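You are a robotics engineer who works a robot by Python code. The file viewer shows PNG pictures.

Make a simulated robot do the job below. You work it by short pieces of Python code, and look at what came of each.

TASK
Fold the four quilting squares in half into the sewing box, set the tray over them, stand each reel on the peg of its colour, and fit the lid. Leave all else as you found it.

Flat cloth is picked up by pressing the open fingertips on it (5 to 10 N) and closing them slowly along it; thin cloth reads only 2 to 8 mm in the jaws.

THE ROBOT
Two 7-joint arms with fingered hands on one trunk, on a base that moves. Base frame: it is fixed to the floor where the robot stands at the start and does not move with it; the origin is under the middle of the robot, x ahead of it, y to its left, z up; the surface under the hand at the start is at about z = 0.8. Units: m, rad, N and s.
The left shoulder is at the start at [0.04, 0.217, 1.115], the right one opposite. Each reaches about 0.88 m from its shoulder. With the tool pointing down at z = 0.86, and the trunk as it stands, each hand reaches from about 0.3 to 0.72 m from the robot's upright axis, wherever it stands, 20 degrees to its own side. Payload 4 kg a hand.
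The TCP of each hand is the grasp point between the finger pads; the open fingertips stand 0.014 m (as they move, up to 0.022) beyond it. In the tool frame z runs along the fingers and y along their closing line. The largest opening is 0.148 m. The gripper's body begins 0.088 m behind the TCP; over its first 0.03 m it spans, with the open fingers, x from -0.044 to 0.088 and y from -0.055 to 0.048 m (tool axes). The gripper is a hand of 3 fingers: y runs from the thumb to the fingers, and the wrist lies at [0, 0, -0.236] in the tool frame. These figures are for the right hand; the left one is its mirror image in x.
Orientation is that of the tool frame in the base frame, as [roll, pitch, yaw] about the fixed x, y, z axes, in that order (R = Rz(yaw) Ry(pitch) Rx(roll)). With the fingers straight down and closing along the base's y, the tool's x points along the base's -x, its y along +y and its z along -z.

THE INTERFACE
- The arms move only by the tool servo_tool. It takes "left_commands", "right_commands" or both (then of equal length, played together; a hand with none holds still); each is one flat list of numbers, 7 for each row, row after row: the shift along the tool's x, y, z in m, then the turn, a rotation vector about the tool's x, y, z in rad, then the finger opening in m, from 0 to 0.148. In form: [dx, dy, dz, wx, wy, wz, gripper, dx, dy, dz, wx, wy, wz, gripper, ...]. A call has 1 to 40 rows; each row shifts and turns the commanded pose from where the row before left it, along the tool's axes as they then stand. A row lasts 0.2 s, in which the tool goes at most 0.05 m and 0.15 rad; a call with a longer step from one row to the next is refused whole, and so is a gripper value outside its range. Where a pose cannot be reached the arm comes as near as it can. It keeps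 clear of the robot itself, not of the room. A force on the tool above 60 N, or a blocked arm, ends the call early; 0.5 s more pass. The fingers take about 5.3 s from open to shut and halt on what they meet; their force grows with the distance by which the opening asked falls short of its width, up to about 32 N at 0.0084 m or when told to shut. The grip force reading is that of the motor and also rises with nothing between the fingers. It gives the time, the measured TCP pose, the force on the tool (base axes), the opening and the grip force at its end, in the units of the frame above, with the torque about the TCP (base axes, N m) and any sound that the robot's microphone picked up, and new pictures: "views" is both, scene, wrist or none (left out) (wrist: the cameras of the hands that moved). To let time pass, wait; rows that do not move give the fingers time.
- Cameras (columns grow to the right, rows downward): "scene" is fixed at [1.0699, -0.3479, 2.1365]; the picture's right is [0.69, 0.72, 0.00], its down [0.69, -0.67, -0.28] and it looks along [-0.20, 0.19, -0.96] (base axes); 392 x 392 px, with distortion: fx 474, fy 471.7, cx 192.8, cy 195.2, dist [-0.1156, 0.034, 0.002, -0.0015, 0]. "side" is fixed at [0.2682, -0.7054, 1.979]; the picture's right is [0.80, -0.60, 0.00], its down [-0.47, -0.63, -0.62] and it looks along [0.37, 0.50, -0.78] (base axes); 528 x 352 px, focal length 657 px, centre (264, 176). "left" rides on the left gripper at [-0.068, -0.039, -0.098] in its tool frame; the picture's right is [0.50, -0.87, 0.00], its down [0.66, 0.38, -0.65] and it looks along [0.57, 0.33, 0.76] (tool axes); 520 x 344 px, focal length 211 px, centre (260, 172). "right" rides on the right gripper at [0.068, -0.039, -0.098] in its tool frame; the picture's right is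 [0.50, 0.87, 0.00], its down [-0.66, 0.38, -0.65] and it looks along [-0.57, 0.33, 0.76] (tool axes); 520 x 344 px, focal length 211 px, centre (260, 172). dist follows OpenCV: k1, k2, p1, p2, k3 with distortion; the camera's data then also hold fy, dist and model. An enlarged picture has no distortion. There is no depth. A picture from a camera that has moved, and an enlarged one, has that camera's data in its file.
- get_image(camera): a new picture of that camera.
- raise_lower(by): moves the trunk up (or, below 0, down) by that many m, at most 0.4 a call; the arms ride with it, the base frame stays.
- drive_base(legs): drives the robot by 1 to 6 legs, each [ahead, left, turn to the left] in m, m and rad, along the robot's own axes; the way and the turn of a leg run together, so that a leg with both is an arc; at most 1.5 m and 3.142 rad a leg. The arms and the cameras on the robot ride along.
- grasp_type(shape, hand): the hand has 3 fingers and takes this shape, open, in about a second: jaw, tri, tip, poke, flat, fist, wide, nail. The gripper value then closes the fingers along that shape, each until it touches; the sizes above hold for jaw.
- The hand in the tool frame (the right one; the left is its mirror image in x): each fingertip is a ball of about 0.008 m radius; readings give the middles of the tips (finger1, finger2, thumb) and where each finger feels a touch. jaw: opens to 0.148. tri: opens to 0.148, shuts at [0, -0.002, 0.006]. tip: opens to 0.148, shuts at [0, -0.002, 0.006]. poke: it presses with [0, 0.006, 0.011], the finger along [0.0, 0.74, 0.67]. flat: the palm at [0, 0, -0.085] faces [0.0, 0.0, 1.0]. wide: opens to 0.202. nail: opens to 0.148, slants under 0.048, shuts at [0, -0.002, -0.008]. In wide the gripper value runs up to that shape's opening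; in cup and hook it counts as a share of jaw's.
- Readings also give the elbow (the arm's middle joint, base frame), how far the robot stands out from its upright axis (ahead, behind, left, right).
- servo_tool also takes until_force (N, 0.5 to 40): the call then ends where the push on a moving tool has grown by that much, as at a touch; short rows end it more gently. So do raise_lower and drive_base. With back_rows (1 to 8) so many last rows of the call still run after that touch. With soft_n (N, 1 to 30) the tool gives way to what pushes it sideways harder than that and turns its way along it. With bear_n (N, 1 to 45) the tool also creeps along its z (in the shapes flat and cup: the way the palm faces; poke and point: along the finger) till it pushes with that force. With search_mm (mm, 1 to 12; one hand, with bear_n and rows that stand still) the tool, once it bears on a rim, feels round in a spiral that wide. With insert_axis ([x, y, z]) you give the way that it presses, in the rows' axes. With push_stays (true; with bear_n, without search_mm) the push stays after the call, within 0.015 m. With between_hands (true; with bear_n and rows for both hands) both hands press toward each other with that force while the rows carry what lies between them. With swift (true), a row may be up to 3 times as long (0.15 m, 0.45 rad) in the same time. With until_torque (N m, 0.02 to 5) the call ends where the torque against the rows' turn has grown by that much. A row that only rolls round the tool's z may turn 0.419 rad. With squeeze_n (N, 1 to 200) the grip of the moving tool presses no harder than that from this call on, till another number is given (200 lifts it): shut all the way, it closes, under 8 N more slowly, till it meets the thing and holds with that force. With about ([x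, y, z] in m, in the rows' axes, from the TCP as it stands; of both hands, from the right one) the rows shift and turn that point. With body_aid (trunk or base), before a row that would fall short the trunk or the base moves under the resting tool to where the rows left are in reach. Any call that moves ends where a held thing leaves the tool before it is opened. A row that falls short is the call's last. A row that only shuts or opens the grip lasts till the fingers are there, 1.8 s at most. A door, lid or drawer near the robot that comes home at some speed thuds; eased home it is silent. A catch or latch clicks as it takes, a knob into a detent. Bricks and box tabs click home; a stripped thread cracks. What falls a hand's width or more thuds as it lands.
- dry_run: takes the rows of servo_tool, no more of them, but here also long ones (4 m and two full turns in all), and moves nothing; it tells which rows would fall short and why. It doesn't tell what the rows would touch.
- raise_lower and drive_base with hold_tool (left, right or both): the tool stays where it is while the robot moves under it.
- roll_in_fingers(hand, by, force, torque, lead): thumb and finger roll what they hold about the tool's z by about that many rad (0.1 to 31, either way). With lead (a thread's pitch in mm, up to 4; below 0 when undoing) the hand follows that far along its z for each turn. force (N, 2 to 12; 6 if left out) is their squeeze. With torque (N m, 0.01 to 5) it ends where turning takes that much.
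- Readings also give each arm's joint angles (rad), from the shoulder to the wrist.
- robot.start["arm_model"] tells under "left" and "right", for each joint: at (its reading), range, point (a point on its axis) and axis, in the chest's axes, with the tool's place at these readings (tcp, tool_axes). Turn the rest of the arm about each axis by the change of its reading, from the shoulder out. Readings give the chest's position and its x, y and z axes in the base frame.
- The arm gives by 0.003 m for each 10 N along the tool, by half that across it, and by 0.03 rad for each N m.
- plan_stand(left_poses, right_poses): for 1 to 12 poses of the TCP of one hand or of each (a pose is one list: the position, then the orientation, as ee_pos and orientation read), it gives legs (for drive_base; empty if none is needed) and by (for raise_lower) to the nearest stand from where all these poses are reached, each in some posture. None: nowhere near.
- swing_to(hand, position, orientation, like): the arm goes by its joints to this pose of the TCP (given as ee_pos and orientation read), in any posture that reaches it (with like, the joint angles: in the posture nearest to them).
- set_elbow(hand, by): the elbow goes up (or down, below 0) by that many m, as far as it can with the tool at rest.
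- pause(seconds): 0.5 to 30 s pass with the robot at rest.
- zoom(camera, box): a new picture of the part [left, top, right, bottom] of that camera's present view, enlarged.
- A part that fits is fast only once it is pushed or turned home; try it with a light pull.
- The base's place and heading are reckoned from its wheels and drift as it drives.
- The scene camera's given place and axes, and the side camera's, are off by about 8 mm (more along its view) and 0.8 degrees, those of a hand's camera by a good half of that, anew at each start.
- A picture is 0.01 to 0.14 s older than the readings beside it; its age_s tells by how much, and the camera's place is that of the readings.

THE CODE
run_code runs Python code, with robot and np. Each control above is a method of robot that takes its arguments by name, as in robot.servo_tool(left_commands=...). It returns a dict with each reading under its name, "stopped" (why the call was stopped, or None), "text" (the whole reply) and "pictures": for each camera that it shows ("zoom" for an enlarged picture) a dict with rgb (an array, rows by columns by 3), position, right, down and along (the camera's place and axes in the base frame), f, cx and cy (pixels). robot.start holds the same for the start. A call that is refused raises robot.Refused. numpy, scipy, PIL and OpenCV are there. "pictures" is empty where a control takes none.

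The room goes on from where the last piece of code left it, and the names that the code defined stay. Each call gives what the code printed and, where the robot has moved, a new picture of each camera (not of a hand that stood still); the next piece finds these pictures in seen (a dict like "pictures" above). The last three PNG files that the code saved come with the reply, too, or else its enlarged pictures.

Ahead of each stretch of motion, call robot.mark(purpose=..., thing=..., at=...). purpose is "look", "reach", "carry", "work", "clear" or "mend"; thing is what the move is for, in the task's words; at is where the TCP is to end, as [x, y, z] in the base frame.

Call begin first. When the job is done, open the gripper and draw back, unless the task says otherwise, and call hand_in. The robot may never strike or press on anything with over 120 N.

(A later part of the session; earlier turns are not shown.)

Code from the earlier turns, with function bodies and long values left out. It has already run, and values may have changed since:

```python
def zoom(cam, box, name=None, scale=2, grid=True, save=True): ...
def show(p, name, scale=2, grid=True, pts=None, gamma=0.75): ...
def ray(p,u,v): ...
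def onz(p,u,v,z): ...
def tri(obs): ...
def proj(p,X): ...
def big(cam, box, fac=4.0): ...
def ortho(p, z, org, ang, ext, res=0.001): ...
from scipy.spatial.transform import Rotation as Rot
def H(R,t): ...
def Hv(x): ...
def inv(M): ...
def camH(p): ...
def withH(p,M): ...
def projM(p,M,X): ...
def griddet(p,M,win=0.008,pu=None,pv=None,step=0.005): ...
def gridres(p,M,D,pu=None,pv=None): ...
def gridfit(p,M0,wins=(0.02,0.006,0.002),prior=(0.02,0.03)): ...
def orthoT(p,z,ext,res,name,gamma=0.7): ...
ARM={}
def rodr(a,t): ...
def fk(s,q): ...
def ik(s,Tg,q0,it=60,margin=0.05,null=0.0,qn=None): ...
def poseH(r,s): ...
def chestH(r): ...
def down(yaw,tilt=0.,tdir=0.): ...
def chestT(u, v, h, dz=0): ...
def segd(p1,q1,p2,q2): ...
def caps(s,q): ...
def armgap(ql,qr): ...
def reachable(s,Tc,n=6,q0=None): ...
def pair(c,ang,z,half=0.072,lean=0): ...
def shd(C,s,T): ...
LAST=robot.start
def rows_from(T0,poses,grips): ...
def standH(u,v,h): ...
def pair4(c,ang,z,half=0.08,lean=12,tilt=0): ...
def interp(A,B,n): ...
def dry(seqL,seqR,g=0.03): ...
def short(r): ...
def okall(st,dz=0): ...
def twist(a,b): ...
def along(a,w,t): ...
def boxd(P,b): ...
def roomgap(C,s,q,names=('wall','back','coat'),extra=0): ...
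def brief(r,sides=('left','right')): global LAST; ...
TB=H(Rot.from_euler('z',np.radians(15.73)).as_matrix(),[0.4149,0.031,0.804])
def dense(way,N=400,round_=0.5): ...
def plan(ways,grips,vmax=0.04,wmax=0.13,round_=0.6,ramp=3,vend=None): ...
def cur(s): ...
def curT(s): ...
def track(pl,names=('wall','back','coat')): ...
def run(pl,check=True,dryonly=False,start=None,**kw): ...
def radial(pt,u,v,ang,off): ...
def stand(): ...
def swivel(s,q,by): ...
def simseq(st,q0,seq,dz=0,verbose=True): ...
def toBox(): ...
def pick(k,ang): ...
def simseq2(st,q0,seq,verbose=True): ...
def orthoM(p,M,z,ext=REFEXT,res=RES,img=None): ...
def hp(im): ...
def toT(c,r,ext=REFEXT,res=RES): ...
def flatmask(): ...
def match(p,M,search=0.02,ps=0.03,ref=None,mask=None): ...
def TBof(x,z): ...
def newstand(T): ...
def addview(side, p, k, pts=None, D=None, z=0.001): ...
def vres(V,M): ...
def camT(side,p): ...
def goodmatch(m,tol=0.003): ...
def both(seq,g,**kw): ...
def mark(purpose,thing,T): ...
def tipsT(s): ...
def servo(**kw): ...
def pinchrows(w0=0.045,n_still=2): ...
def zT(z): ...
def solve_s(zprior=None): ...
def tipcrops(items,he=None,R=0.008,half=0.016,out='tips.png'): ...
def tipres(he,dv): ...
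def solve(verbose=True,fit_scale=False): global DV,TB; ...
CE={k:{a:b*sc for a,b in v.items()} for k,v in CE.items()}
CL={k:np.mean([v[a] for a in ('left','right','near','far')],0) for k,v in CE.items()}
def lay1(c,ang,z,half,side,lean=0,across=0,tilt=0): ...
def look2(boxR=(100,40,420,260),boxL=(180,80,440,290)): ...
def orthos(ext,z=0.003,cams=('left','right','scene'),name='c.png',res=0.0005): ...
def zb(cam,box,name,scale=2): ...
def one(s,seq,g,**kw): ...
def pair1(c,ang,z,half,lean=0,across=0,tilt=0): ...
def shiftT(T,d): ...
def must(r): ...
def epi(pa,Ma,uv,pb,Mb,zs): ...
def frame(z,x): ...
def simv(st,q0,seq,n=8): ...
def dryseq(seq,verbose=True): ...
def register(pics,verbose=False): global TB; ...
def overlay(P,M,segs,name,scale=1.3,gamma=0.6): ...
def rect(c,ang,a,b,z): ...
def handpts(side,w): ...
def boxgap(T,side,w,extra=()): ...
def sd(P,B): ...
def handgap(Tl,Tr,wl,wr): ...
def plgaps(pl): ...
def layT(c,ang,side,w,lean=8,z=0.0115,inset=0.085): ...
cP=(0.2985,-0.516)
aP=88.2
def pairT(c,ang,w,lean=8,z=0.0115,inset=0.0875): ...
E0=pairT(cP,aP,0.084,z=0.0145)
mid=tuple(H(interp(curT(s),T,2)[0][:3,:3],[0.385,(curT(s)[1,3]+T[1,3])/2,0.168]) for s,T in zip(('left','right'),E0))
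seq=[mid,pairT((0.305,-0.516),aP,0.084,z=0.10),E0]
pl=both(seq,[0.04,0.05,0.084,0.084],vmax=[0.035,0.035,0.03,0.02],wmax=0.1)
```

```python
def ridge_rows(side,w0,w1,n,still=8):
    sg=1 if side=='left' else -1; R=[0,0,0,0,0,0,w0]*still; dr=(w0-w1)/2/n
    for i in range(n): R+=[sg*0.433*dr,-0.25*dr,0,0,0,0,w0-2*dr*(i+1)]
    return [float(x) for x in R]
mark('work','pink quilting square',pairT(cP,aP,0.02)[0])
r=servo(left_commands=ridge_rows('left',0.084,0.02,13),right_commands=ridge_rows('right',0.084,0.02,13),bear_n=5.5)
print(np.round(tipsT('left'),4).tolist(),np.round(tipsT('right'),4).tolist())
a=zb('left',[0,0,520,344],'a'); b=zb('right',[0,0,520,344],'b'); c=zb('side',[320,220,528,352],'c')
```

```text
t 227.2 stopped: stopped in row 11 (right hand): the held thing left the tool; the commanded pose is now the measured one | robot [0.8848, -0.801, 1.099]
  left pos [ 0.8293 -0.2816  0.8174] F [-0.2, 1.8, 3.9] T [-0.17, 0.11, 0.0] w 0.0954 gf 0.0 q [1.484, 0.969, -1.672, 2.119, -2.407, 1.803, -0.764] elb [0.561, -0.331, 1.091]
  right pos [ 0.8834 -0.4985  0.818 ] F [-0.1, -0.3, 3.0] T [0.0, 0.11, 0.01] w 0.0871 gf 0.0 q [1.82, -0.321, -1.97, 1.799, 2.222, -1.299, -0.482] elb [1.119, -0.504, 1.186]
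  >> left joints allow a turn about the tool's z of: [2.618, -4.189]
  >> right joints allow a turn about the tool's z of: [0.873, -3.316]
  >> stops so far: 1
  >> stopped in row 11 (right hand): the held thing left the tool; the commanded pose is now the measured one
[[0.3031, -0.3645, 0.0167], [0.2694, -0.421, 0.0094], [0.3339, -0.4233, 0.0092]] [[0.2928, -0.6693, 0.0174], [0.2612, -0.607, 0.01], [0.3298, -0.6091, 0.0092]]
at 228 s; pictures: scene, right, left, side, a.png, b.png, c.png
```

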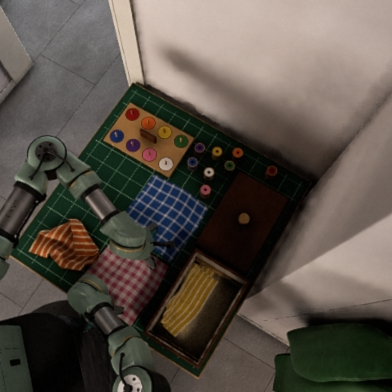

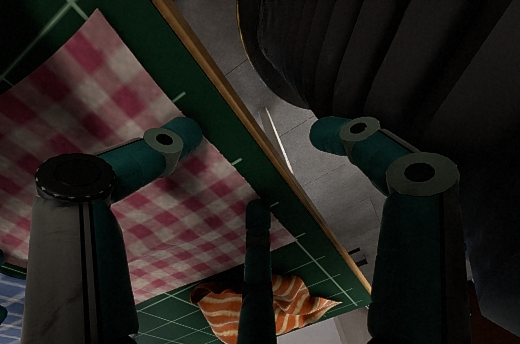

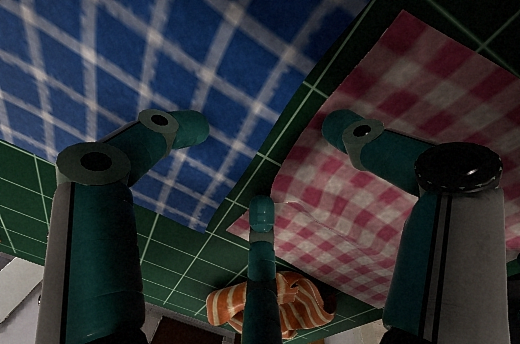

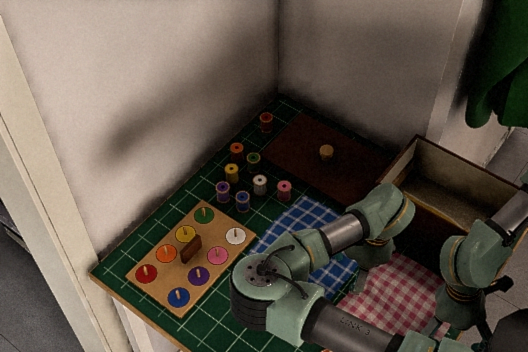

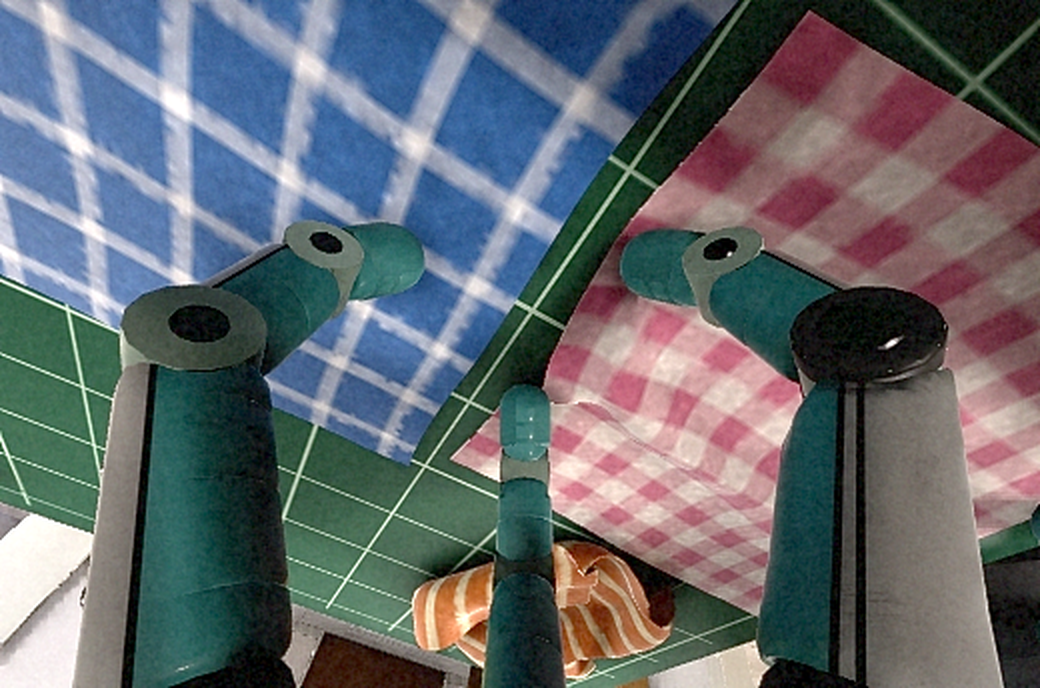

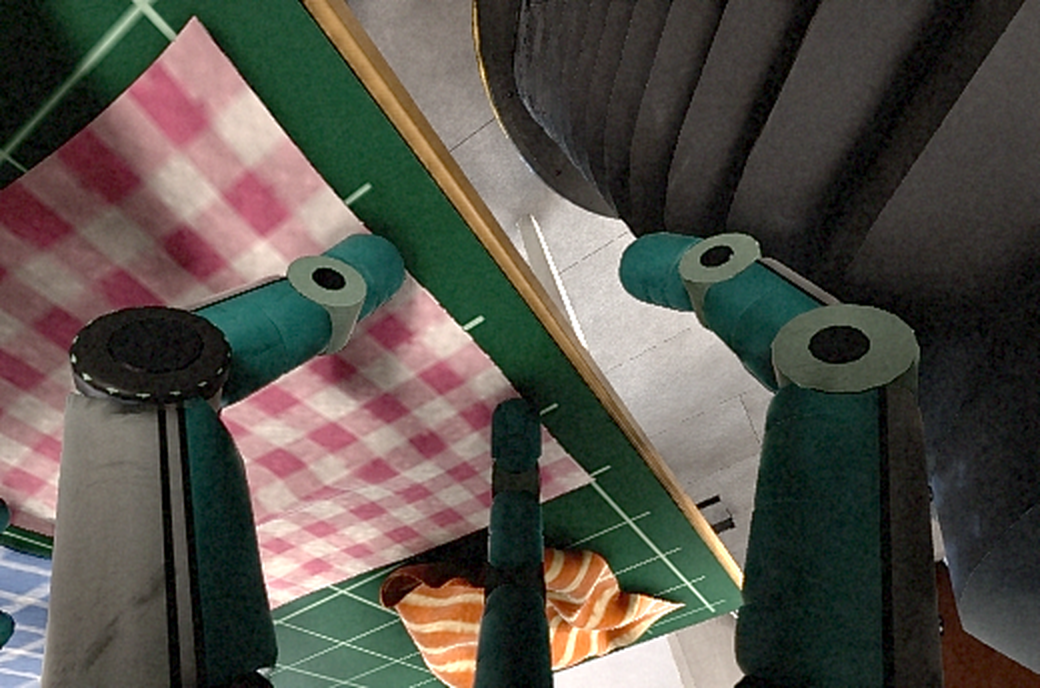

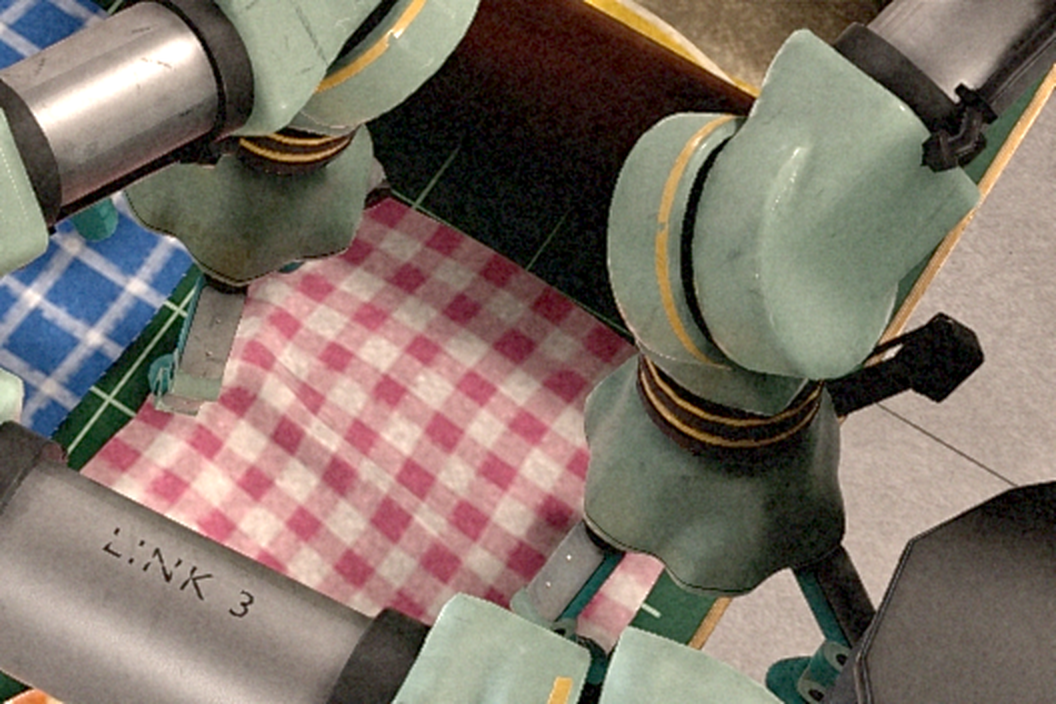

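```python
orthos((0.17,0.43,-0.66,-0.38),z=0.002,cams=('left','right','scene'),res=0.0006)
print(LAST['text'])
```

```text
time: 227.2
left_ee_pos: [0.8293, -0.2816, 0.8174]
left_orientation: [3.072, 0.124, -1.852]
left_wrist_force: [-0.2, 1.8, 3.9]
left_wrist_torque: [-0.17, 0.11, 0.0]
left_grip_width: 0.0954
left_gripper_force: 0.0
left_shape: jaw
left_fingertips: [[-0.0338, 0.0193, 0.0059], [0.0324, 0.018, 0.005], [0.0004, -0.0381, 0.0052]]
left_joint angles: [1.484, 0.969, -1.672, 2.119, -2.407, 1.803, -0.764]
left_elbow: [0.561, -0.331, 1.091]
right_ee_pos: [0.8834, -0.4985, 0.818]
right_orientation: [3.077, -0.122, -0.801]
right_wrist_force: [-0.1, -0.3, 3.0]
right_wrist_torque: [0.0, 0.11, 0.01]
right_grip_width: 0.0871
right_gripper_force: 0.0
right_shape: jaw
right_fingertips: [[0.0359, 0.021, 0.0062], [-0.0343, 0.0194, 0.005], [-0.0003, -0.0402, 0.006]]
right_joint angles: [1.82, -0.321, -1.97, 1.799, 2.222, -1.299, -0.482]
right_elbow: [1.119, -0.504, 1.186]
left joints allow a turn about the tool's z of: [2.618, -4.189]
right joints allow a turn about the tool's z of: [0.873, -3.316]
trunk travel left (down, up): [-0.284, 0.222]
robot x, y, heading: [0.8848, -0.801, 1.099]
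stands out: [0.52, 0.28, 0.57, 0.28]
chest position: [0.8827, -0.7952, 1.1133]
chest axes: [[0.4555, 0.8902, -0.0033], [-0.8902, 0.4555, -0.0022], [-0.0005, 0.0039, 1.0]]
stops so far: 1
stopped in row 11 (right hand): the held thing left the tool; the commanded pose is now the measured one
at 228 s; pictures: c.png
```

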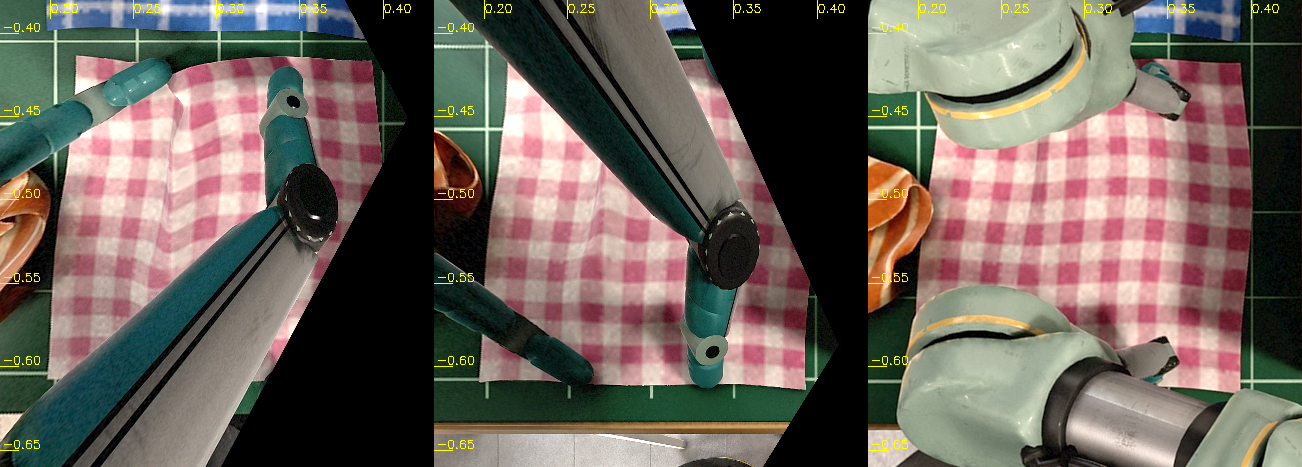

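```python
TR=layT((0.2945,-0.508),87.5,'right',0.084,8,0.018,0.085)
mark('mend','pink quilting square',TR)
T0=curT('right'); pl=one('right',[shiftT(T0,[0,0,0.007]) if False else H(T0[:3,:3],T0[:3,3]+[0,0,0.007]),TR],[0.066,0.066,0.084],vmax=0.006,ramp=1)
r=must(run(pl))
def ridge_rows(side,w0,w1,n,still=3,lead=2,extra=0.):
    sg=1 if side=='left' else -1; dr=(w0-w1)/2/n; N=still+n; R=np.zeros((N,7)); R[:,6]=w0
    R[still:,6]=w0-2*dr*np.arange(1,n+1)
    R[still-lead:N-lead,0]=sg*(0.433*dr+0.866*extra/n); R[still-lead:N-lead,1]=-0.25*dr-0.5*extra/n
    return [float(x) for x in R.ravel()]
mark('work','pink quilting square',pairT(cP,aP,0.02)[0])
r=servo(left_commands=ridge_rows('left',0.061,0.02,9,extra=0.004),bear_n=5)
print(np.round(tipsT('left'),4).tolist(),np.round(tipsT('right'),4).tolist())
a=zb('left',[0,0,520,344],'a'); b=zb('right',[0,0,520,344],'b'); c=zb('side',[320,220,528,352],'c')
```

```text
3 rows
t 228.8 stopped: None | robot [0.8848, -0.801, 1.099]
  right pos [ 0.8764 -0.4898  0.8265] F [0.3, -0.8, -0.1] T [0.16, 0.03, 0.0] w 0.083 gf 0.0 q [1.831, -0.335, -1.953, 1.754, 2.265, -1.325, -0.497] elb [1.113, -0.504, 1.189]
  >> left_touch: [-, [0.0399, 0.0178, 0.0152], -]
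  >> right joints allow a turn about the tool's z of: [0.698, -3.316]
  >> stops so far: 1
t 230.1 stopped: stopped in row 3 (left hand): the held thing left the tool; the commanded pose is now the measured one | robot [0.8847, -0.801, 1.099]
  left pos [ 0.8293 -0.2814  0.8173] F [0.2, 1.4, 3.0] T [-0.11, 0.04, 0.01] w 0.0588 gf 0.0 q [1.484, 0.969, -1.672, 2.119, -2.407, 1.803, -0.764] elb [0.561, -0.331, 1.091]
  >> left joints allow a turn about the tool's z of: [2.618, -4.189]
  >> stops so far: 1
  >> stopped in row 3 (left hand): the held thing left the tool; the commanded pose is now the measured one
[[0.3032, -0.3654, 0.0163], [0.2699, -0.4199, 0.009], [0.3323, -0.422, 0.0093]] [[0.2888, -0.6675, 0.0269], [0.2482, -0.5919, 0.0164], [0.3336, -0.595, 0.0177]]
at 230 s; pictures: scene, right, left, side, a.png, b.png, c.png
```

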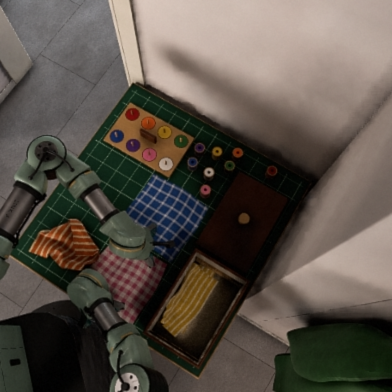

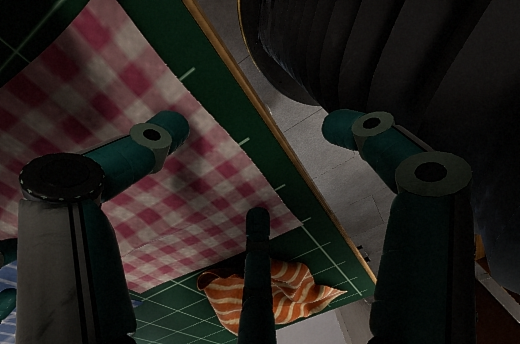

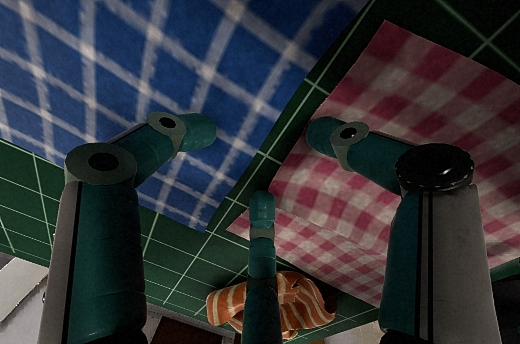

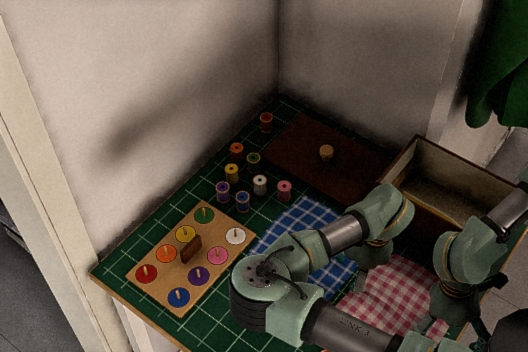

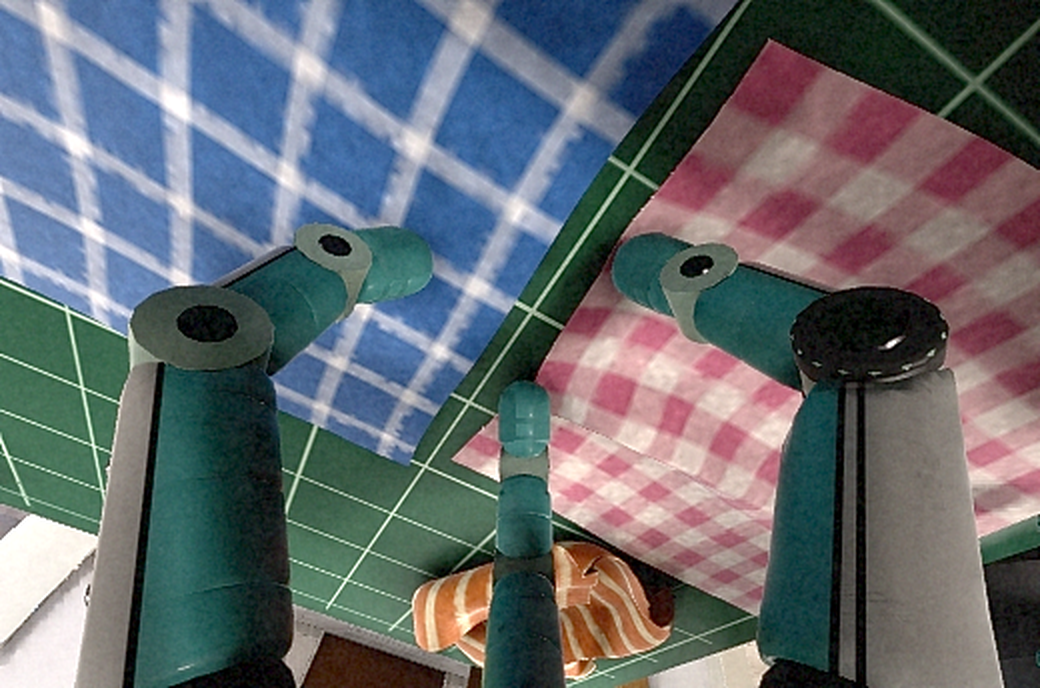

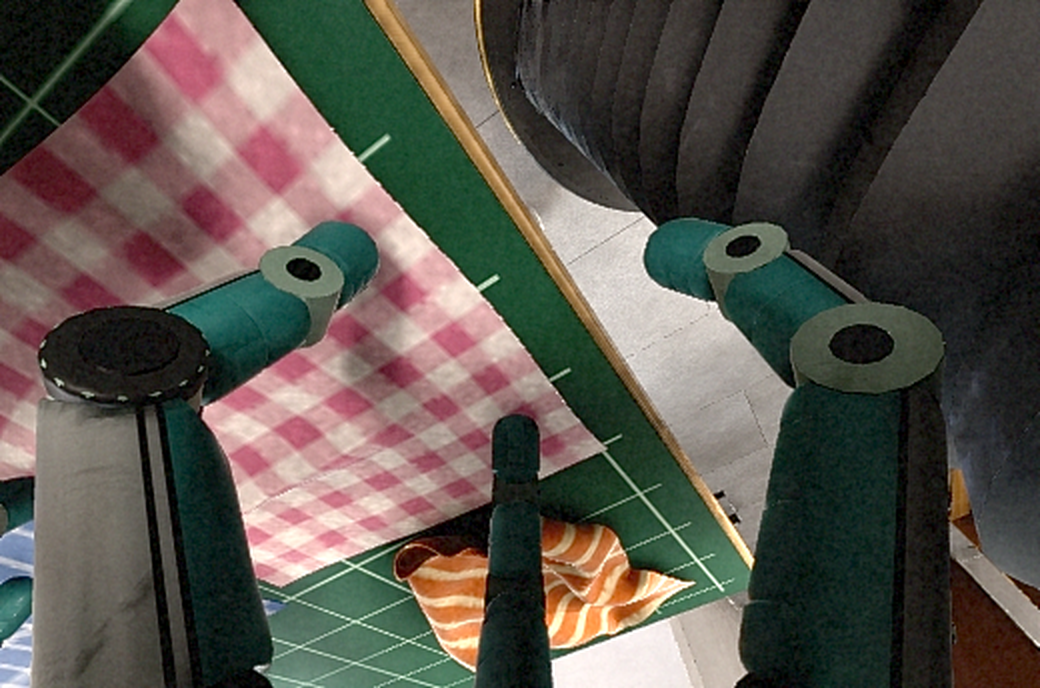

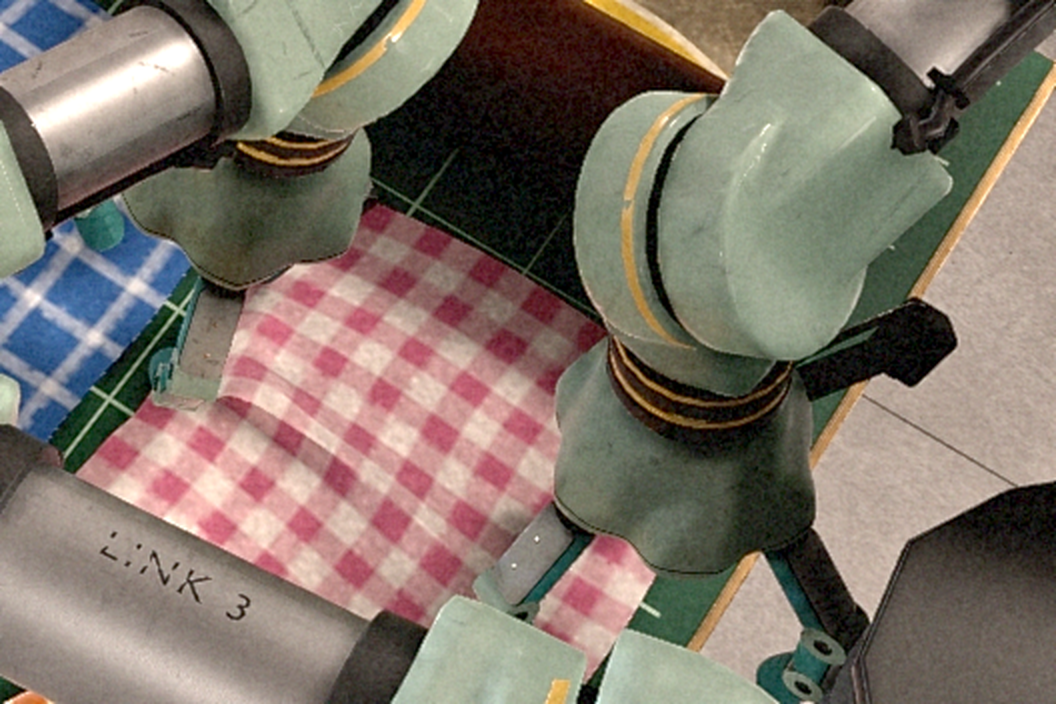

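```python
orthos((0.17,0.43,-0.66,-0.38),z=0.002,cams=('left','right','scene'),res=0.0006)
a=zb('left',[200,120,440,320],'a'); b=zb('right',[60,180,280,320],'b')
```

```text
at 230 s; pictures: c.png, a.png, b.png
```

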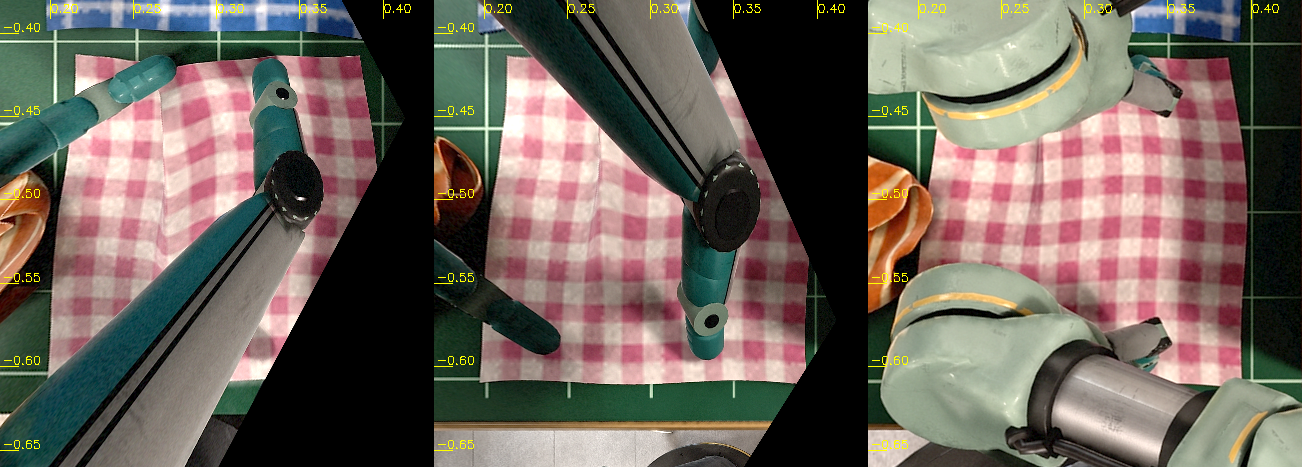

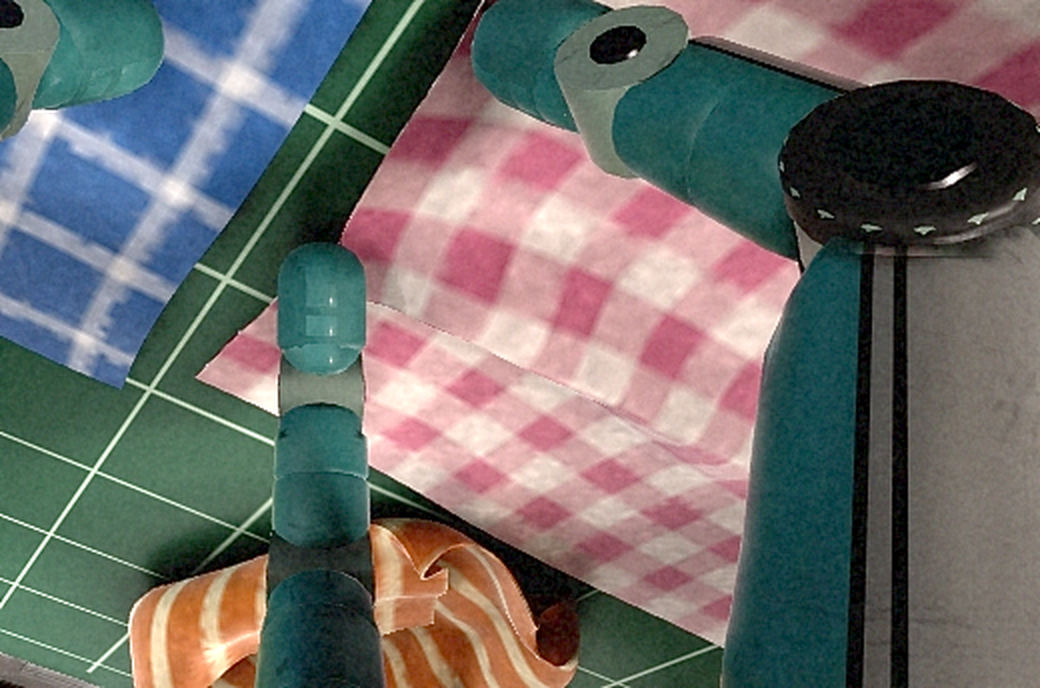

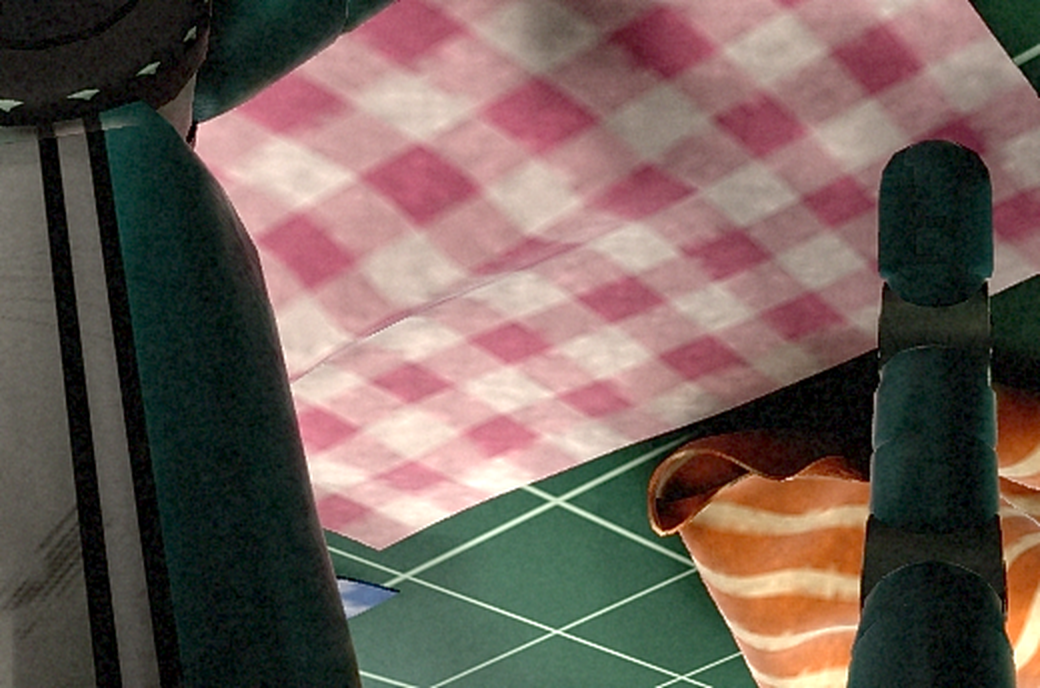

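```python
TR=layT((0.2975,-0.508),88,'right',0.083,8,0.0125,0.0825)
mark('work','pink quilting square',layT((0.2975,-0.508),88,'right',0.03,8,0.0095,0.077))
D=inv(cur('right'))@TB@TR
rows=[*D[:3,3],*Rot.from_matrix(D[:3,:3]).as_rotvec(),0.083]
rows=[float(x) for x in rows]+ridge_rows('right',0.083,0.03,12,still=8,lead=2,extra=0.006)
r=servo(right_commands=rows,bear_n=4.5)
print(np.round(tipsT('left'),4).tolist(),np.round(tipsT('right'),4).tolist())
a=zb('left',[0,0,520,344],'a'); b=zb('right',[0,0,520,344],'b'); c=zb('side',[320,220,528,352],'c')
```

```text
t 233.8 stopped: stopped in row 16 (right hand): the held thing left the tool; the commanded pose is now the measured one | robot [0.8848, -0.801, 1.099]
  right pos [ 0.8757 -0.4749  0.8179] F [-1.5, -0.1, 3.4] T [0.11, -0.07, 0.01] w 0.0439 gf 0.0 q [1.796, -0.34, -1.963, 1.691, 2.264, -1.346, -0.546] elb [1.112, -0.502, 1.178]
  >> left_touch: [-, [0.0379, 0.0161, 0.0153], -]
  >> right_touch: [-, -, [-0.004, -0.0315, 0.0154]]
  >> right joints allow a turn about the tool's z of: [3.665, -3.316]
  >> stops so far: 1
  >> stopped in row 16 (right hand): the held thing left the tool; the commanded pose is now the measured one
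[[0.3039, -0.3651, 0.0173], [0.2674, -0.4215, 0.0096], [0.3349, -0.4227, 0.0106]] [[0.2931, -0.6363, 0.0168], [0.267, -0.5857, 0.0098], [0.3213, -0.5879, 0.0099]]
at 234 s; pictures: scene, right, left, side, a.png, b.png, c.png
```

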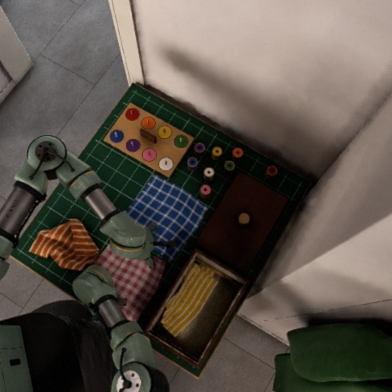

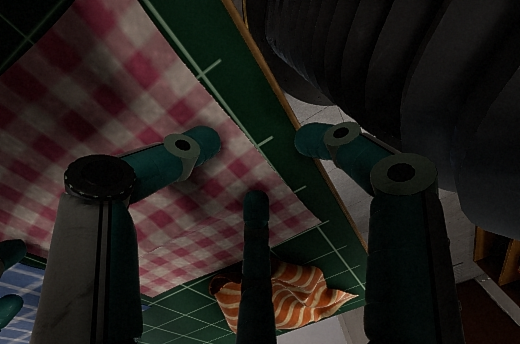

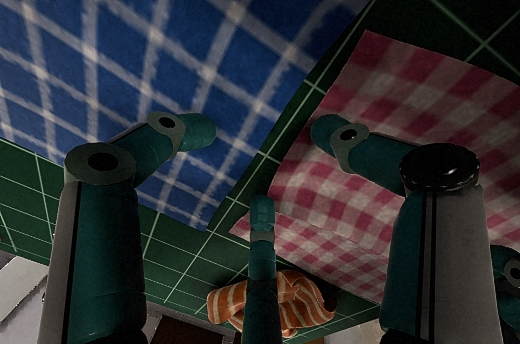

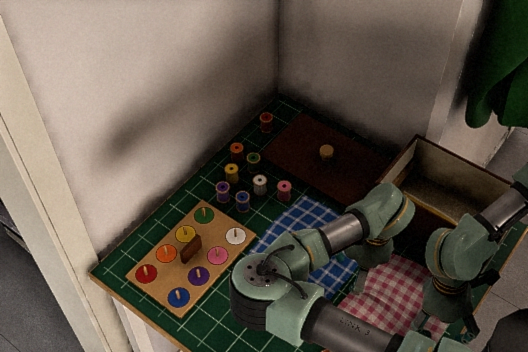

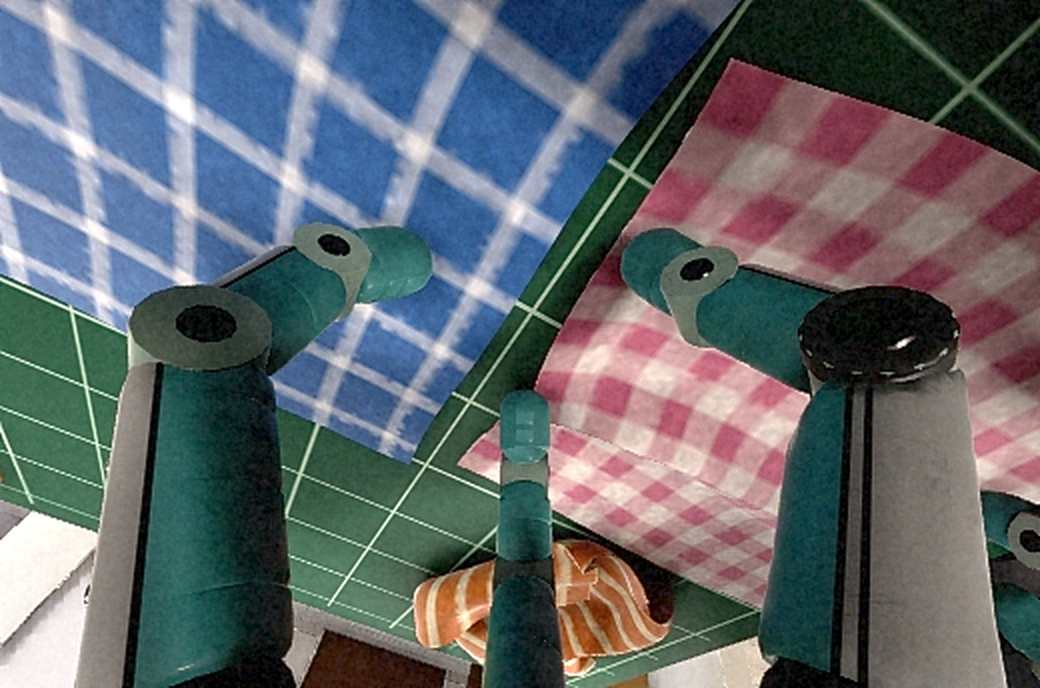

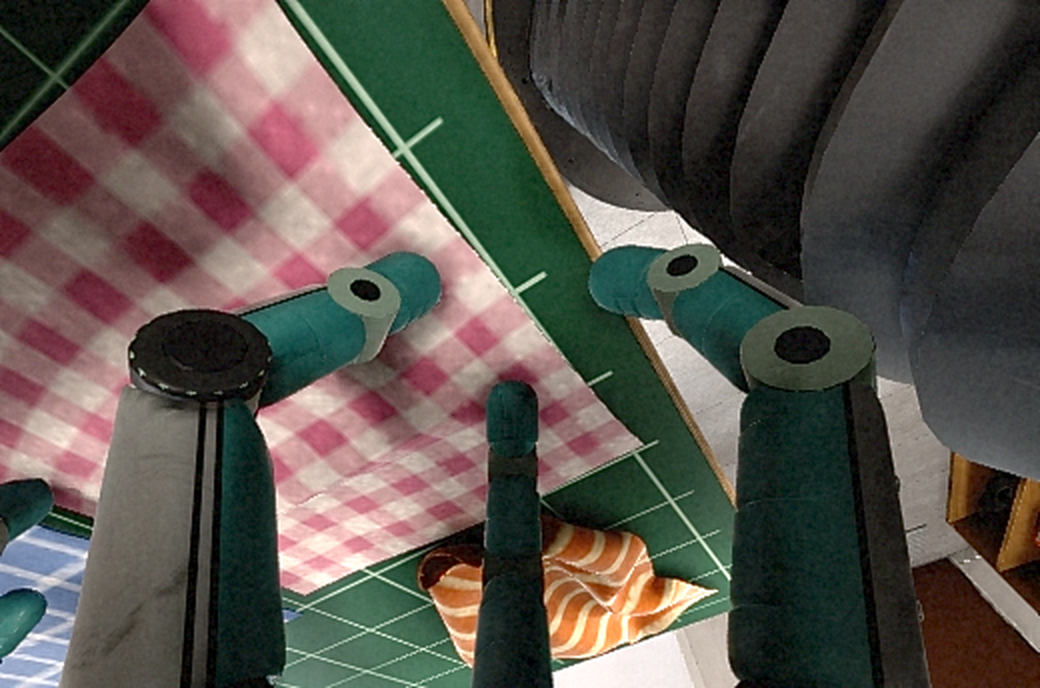

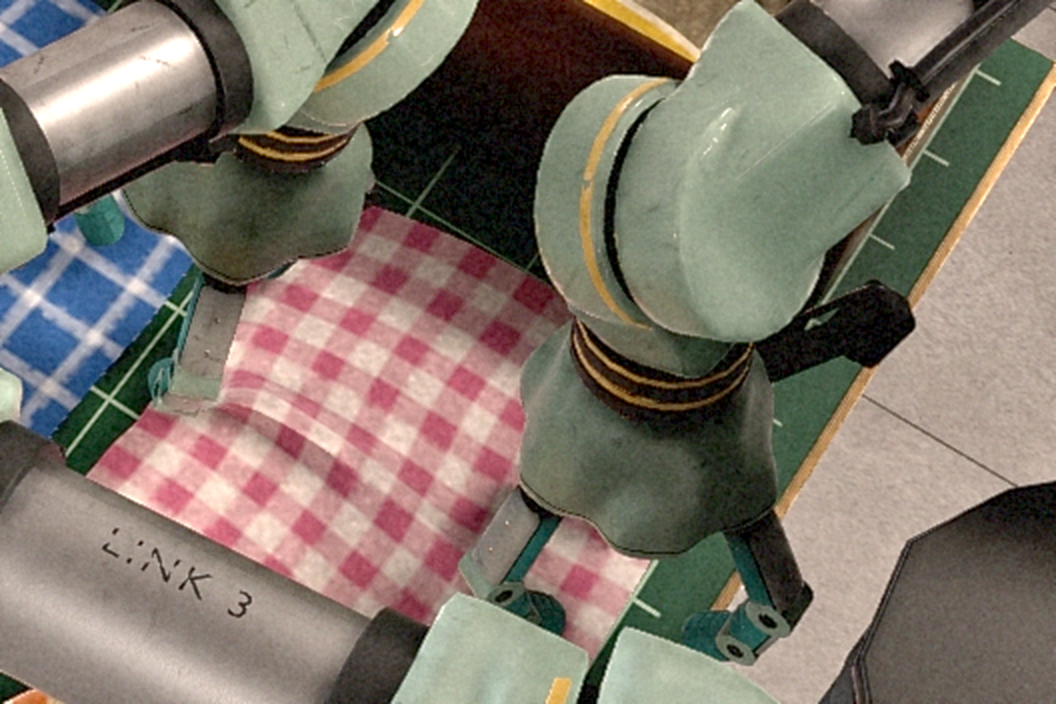

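```python
TL0=curT('left'); TR0=curT('right')
up=lambda T,z: H(T[:3,:3],T[:3,3]+[0,0,z])
TL=lay1((0.298,-0.511),88,0.062,0.068,'left',3,across=-0.008)
TR=layT((0.2965,-0.508),88,'right',0.083,8,0.0135,0.0845)
pl=plan({'left':[cur('left'),TB@up(TL0,0.04),TB@TL],'right':[cur('right'),TB@up(TR0,0.014),TB@TR]},{'left':[0.06,0.06,0.056],'right':[0.046,0.075,0.083]},vmax=0.012,wmax=0.1,ramp=2)
print([handgap(a,b,c,d) for a,b,c,d in zip(pl['left'][0],pl['right'][0],pl['left'][1],pl['right'][1])])
mark('mend','pink quilting square',TR)
r=must(run(pl))
print(np.round(tipsT('left'),4).tolist(),np.round(tipsT('right'),4).tolist())
a=zb('left',[0,0,520,344],'a'); b=zb('right',[0,0,520,344],'b'); orthos((0.17,0.43,-0.66,-0.38),z=0.002,cams=('left','right','scene'),res=0.0006)
```

```text
[0.049, 0.0501, 0.0522, 0.0527, 0.0547, 0.0579, 0.0598, 0.06, 0.0572, 0.0535]
10 rows
t 236.5 stopped: None | robot [0.8848, -0.801, 1.099]
  left pos [ 0.8468 -0.3181  0.8616] F [-0.3, 0.1, -0.2] T [-0.03, -0.04, 0.02] w 0.0554 gf 0.1 q [1.47, 0.958, -1.485, 2.105, -2.203, 1.932, -0.335] elb [0.565, -0.329, 1.093]
  right pos [ 0.8801 -0.4891  0.8216] F [-0.3, 0.6, 1.1] T [-0.07, -0.05, -0.01] w 0.082 gf 0.0 q [1.815, -0.325, -1.958, 1.758, 2.25, -1.326, -0.506] elb [1.117, -0.504, 1.184]
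  >> left joints allow a turn about the tool's z of: [2.793, -3.84]
  >> right joints allow a turn about the tool's z of: [0.873, -3.316]
  >> stops so far: 1
[[0.2911, -0.4122, 0.0538], [0.2899, -0.4746, 0.0569], [0.3448, -0.4449, 0.0545]] [[0.2923, -0.6661, 0.0222], [0.2528, -0.5925, 0.0121], [0.3368, -0.595, 0.0121]]
at 237 s; pictures: scene, right, left, side, a.png, b.png, c.png
```

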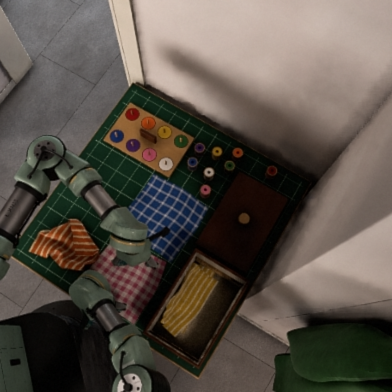

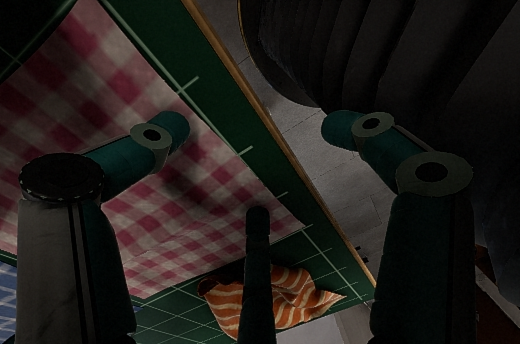

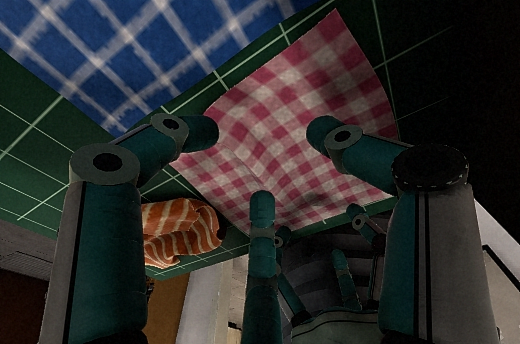

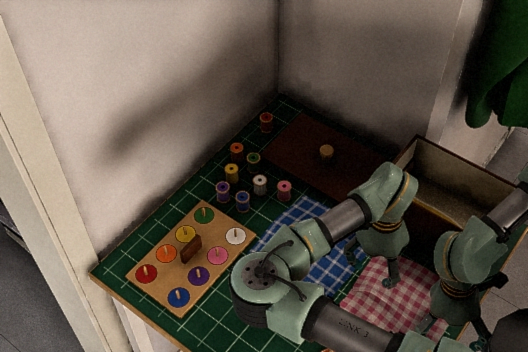

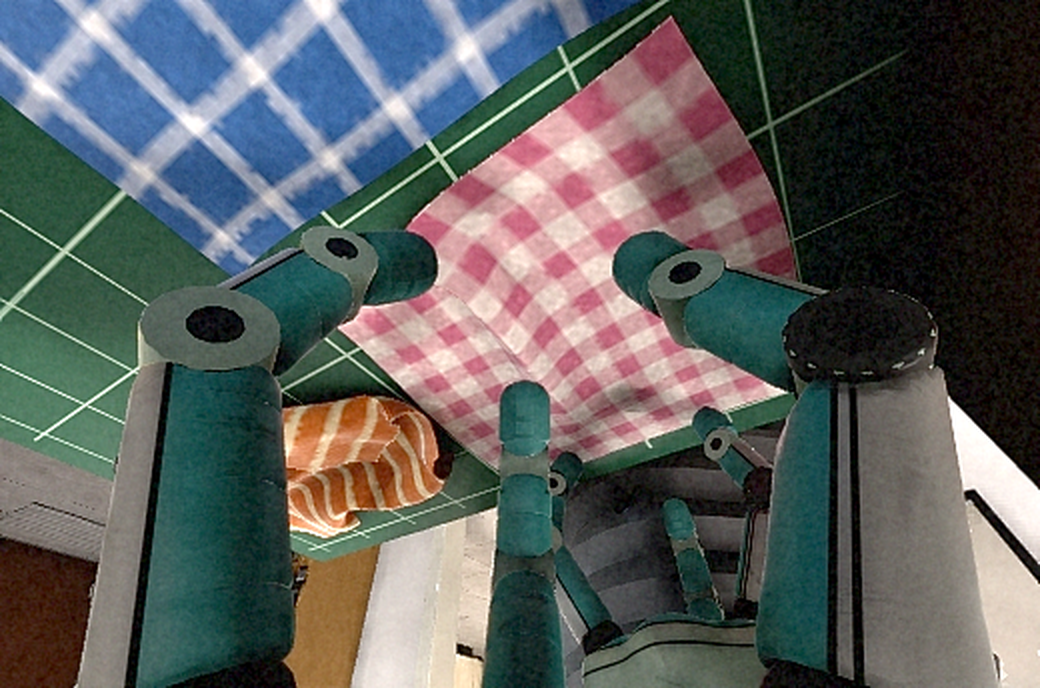

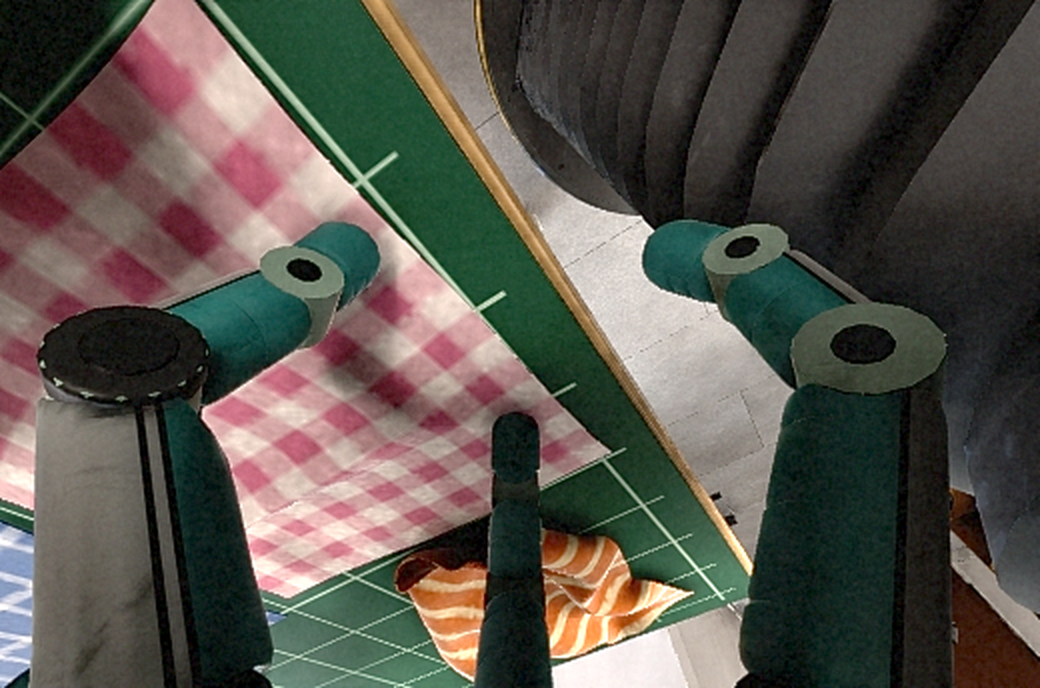

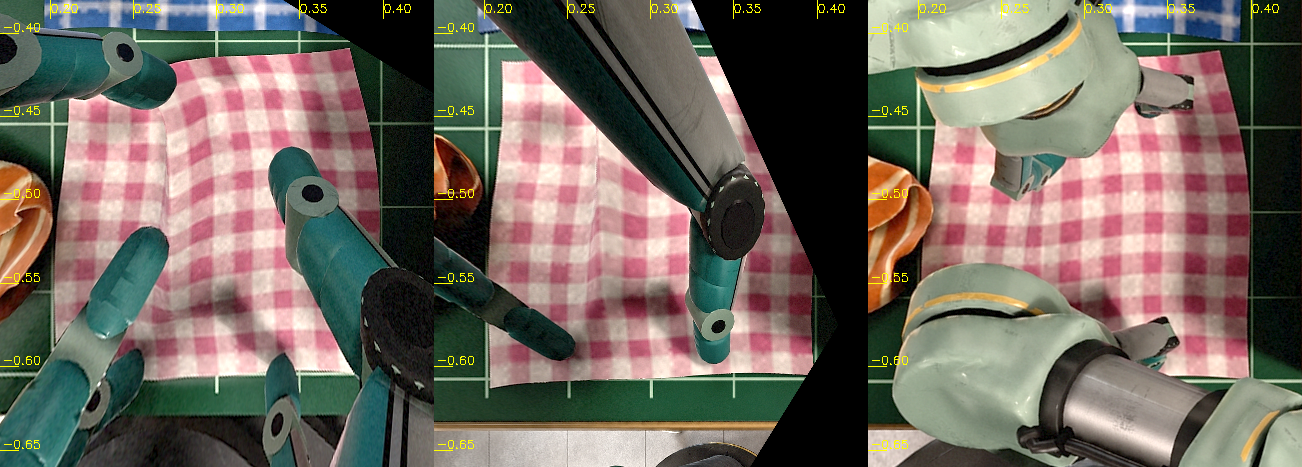

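```python
T0=curT('right'); TR=H(T0[:3,:3],T0[:3,3]+[0.001,0.006,0])
D=inv(cur('right'))@TB@TR
rows=[*D[:3,3],0,0,0,0.083]+[0,0,0,0,0,0,0.083]*7+[0,0,0,0,0,0,0.03]+[0,0,0,0,0,0,0.03]
mark('work','pink quilting square',up(TR,-0.003))
r=servo(right_commands=[float(x) for x in rows],bear_n=5)
print(np.round(tipsT('right'),4).tolist())
a=zb('left',[0,0,520,344],'a'); b=zb('right',[0,0,520,344],'b'); orthos((0.17,0.43,-0.66,-0.38),z=0.002,cams=('left','right','scene'),res=0.0006)
```

```text
t 240.2 stopped: None | robot [0.8848, -0.801, 1.099]
  right pos [ 0.8792 -0.484   0.8163] F [0.0, 0.8, 3.6] T [-0.07, 0.04, -0.02] w 0.0313 gf 0.1 q [1.799, -0.33, -1.965, 1.733, 2.244, -1.33, -0.52] elb [1.116, -0.503, 1.179]
  >> right joints allow a turn about the tool's z of: [0.873, -3.316]
  >> stops so far: 1
[[0.2944, -0.6355, 0.0129], [0.2766, -0.601, 0.009], [0.3142, -0.6021, 0.0096]]
at 240 s; pictures: scene, right, side, a.png, b.png, c.png
```

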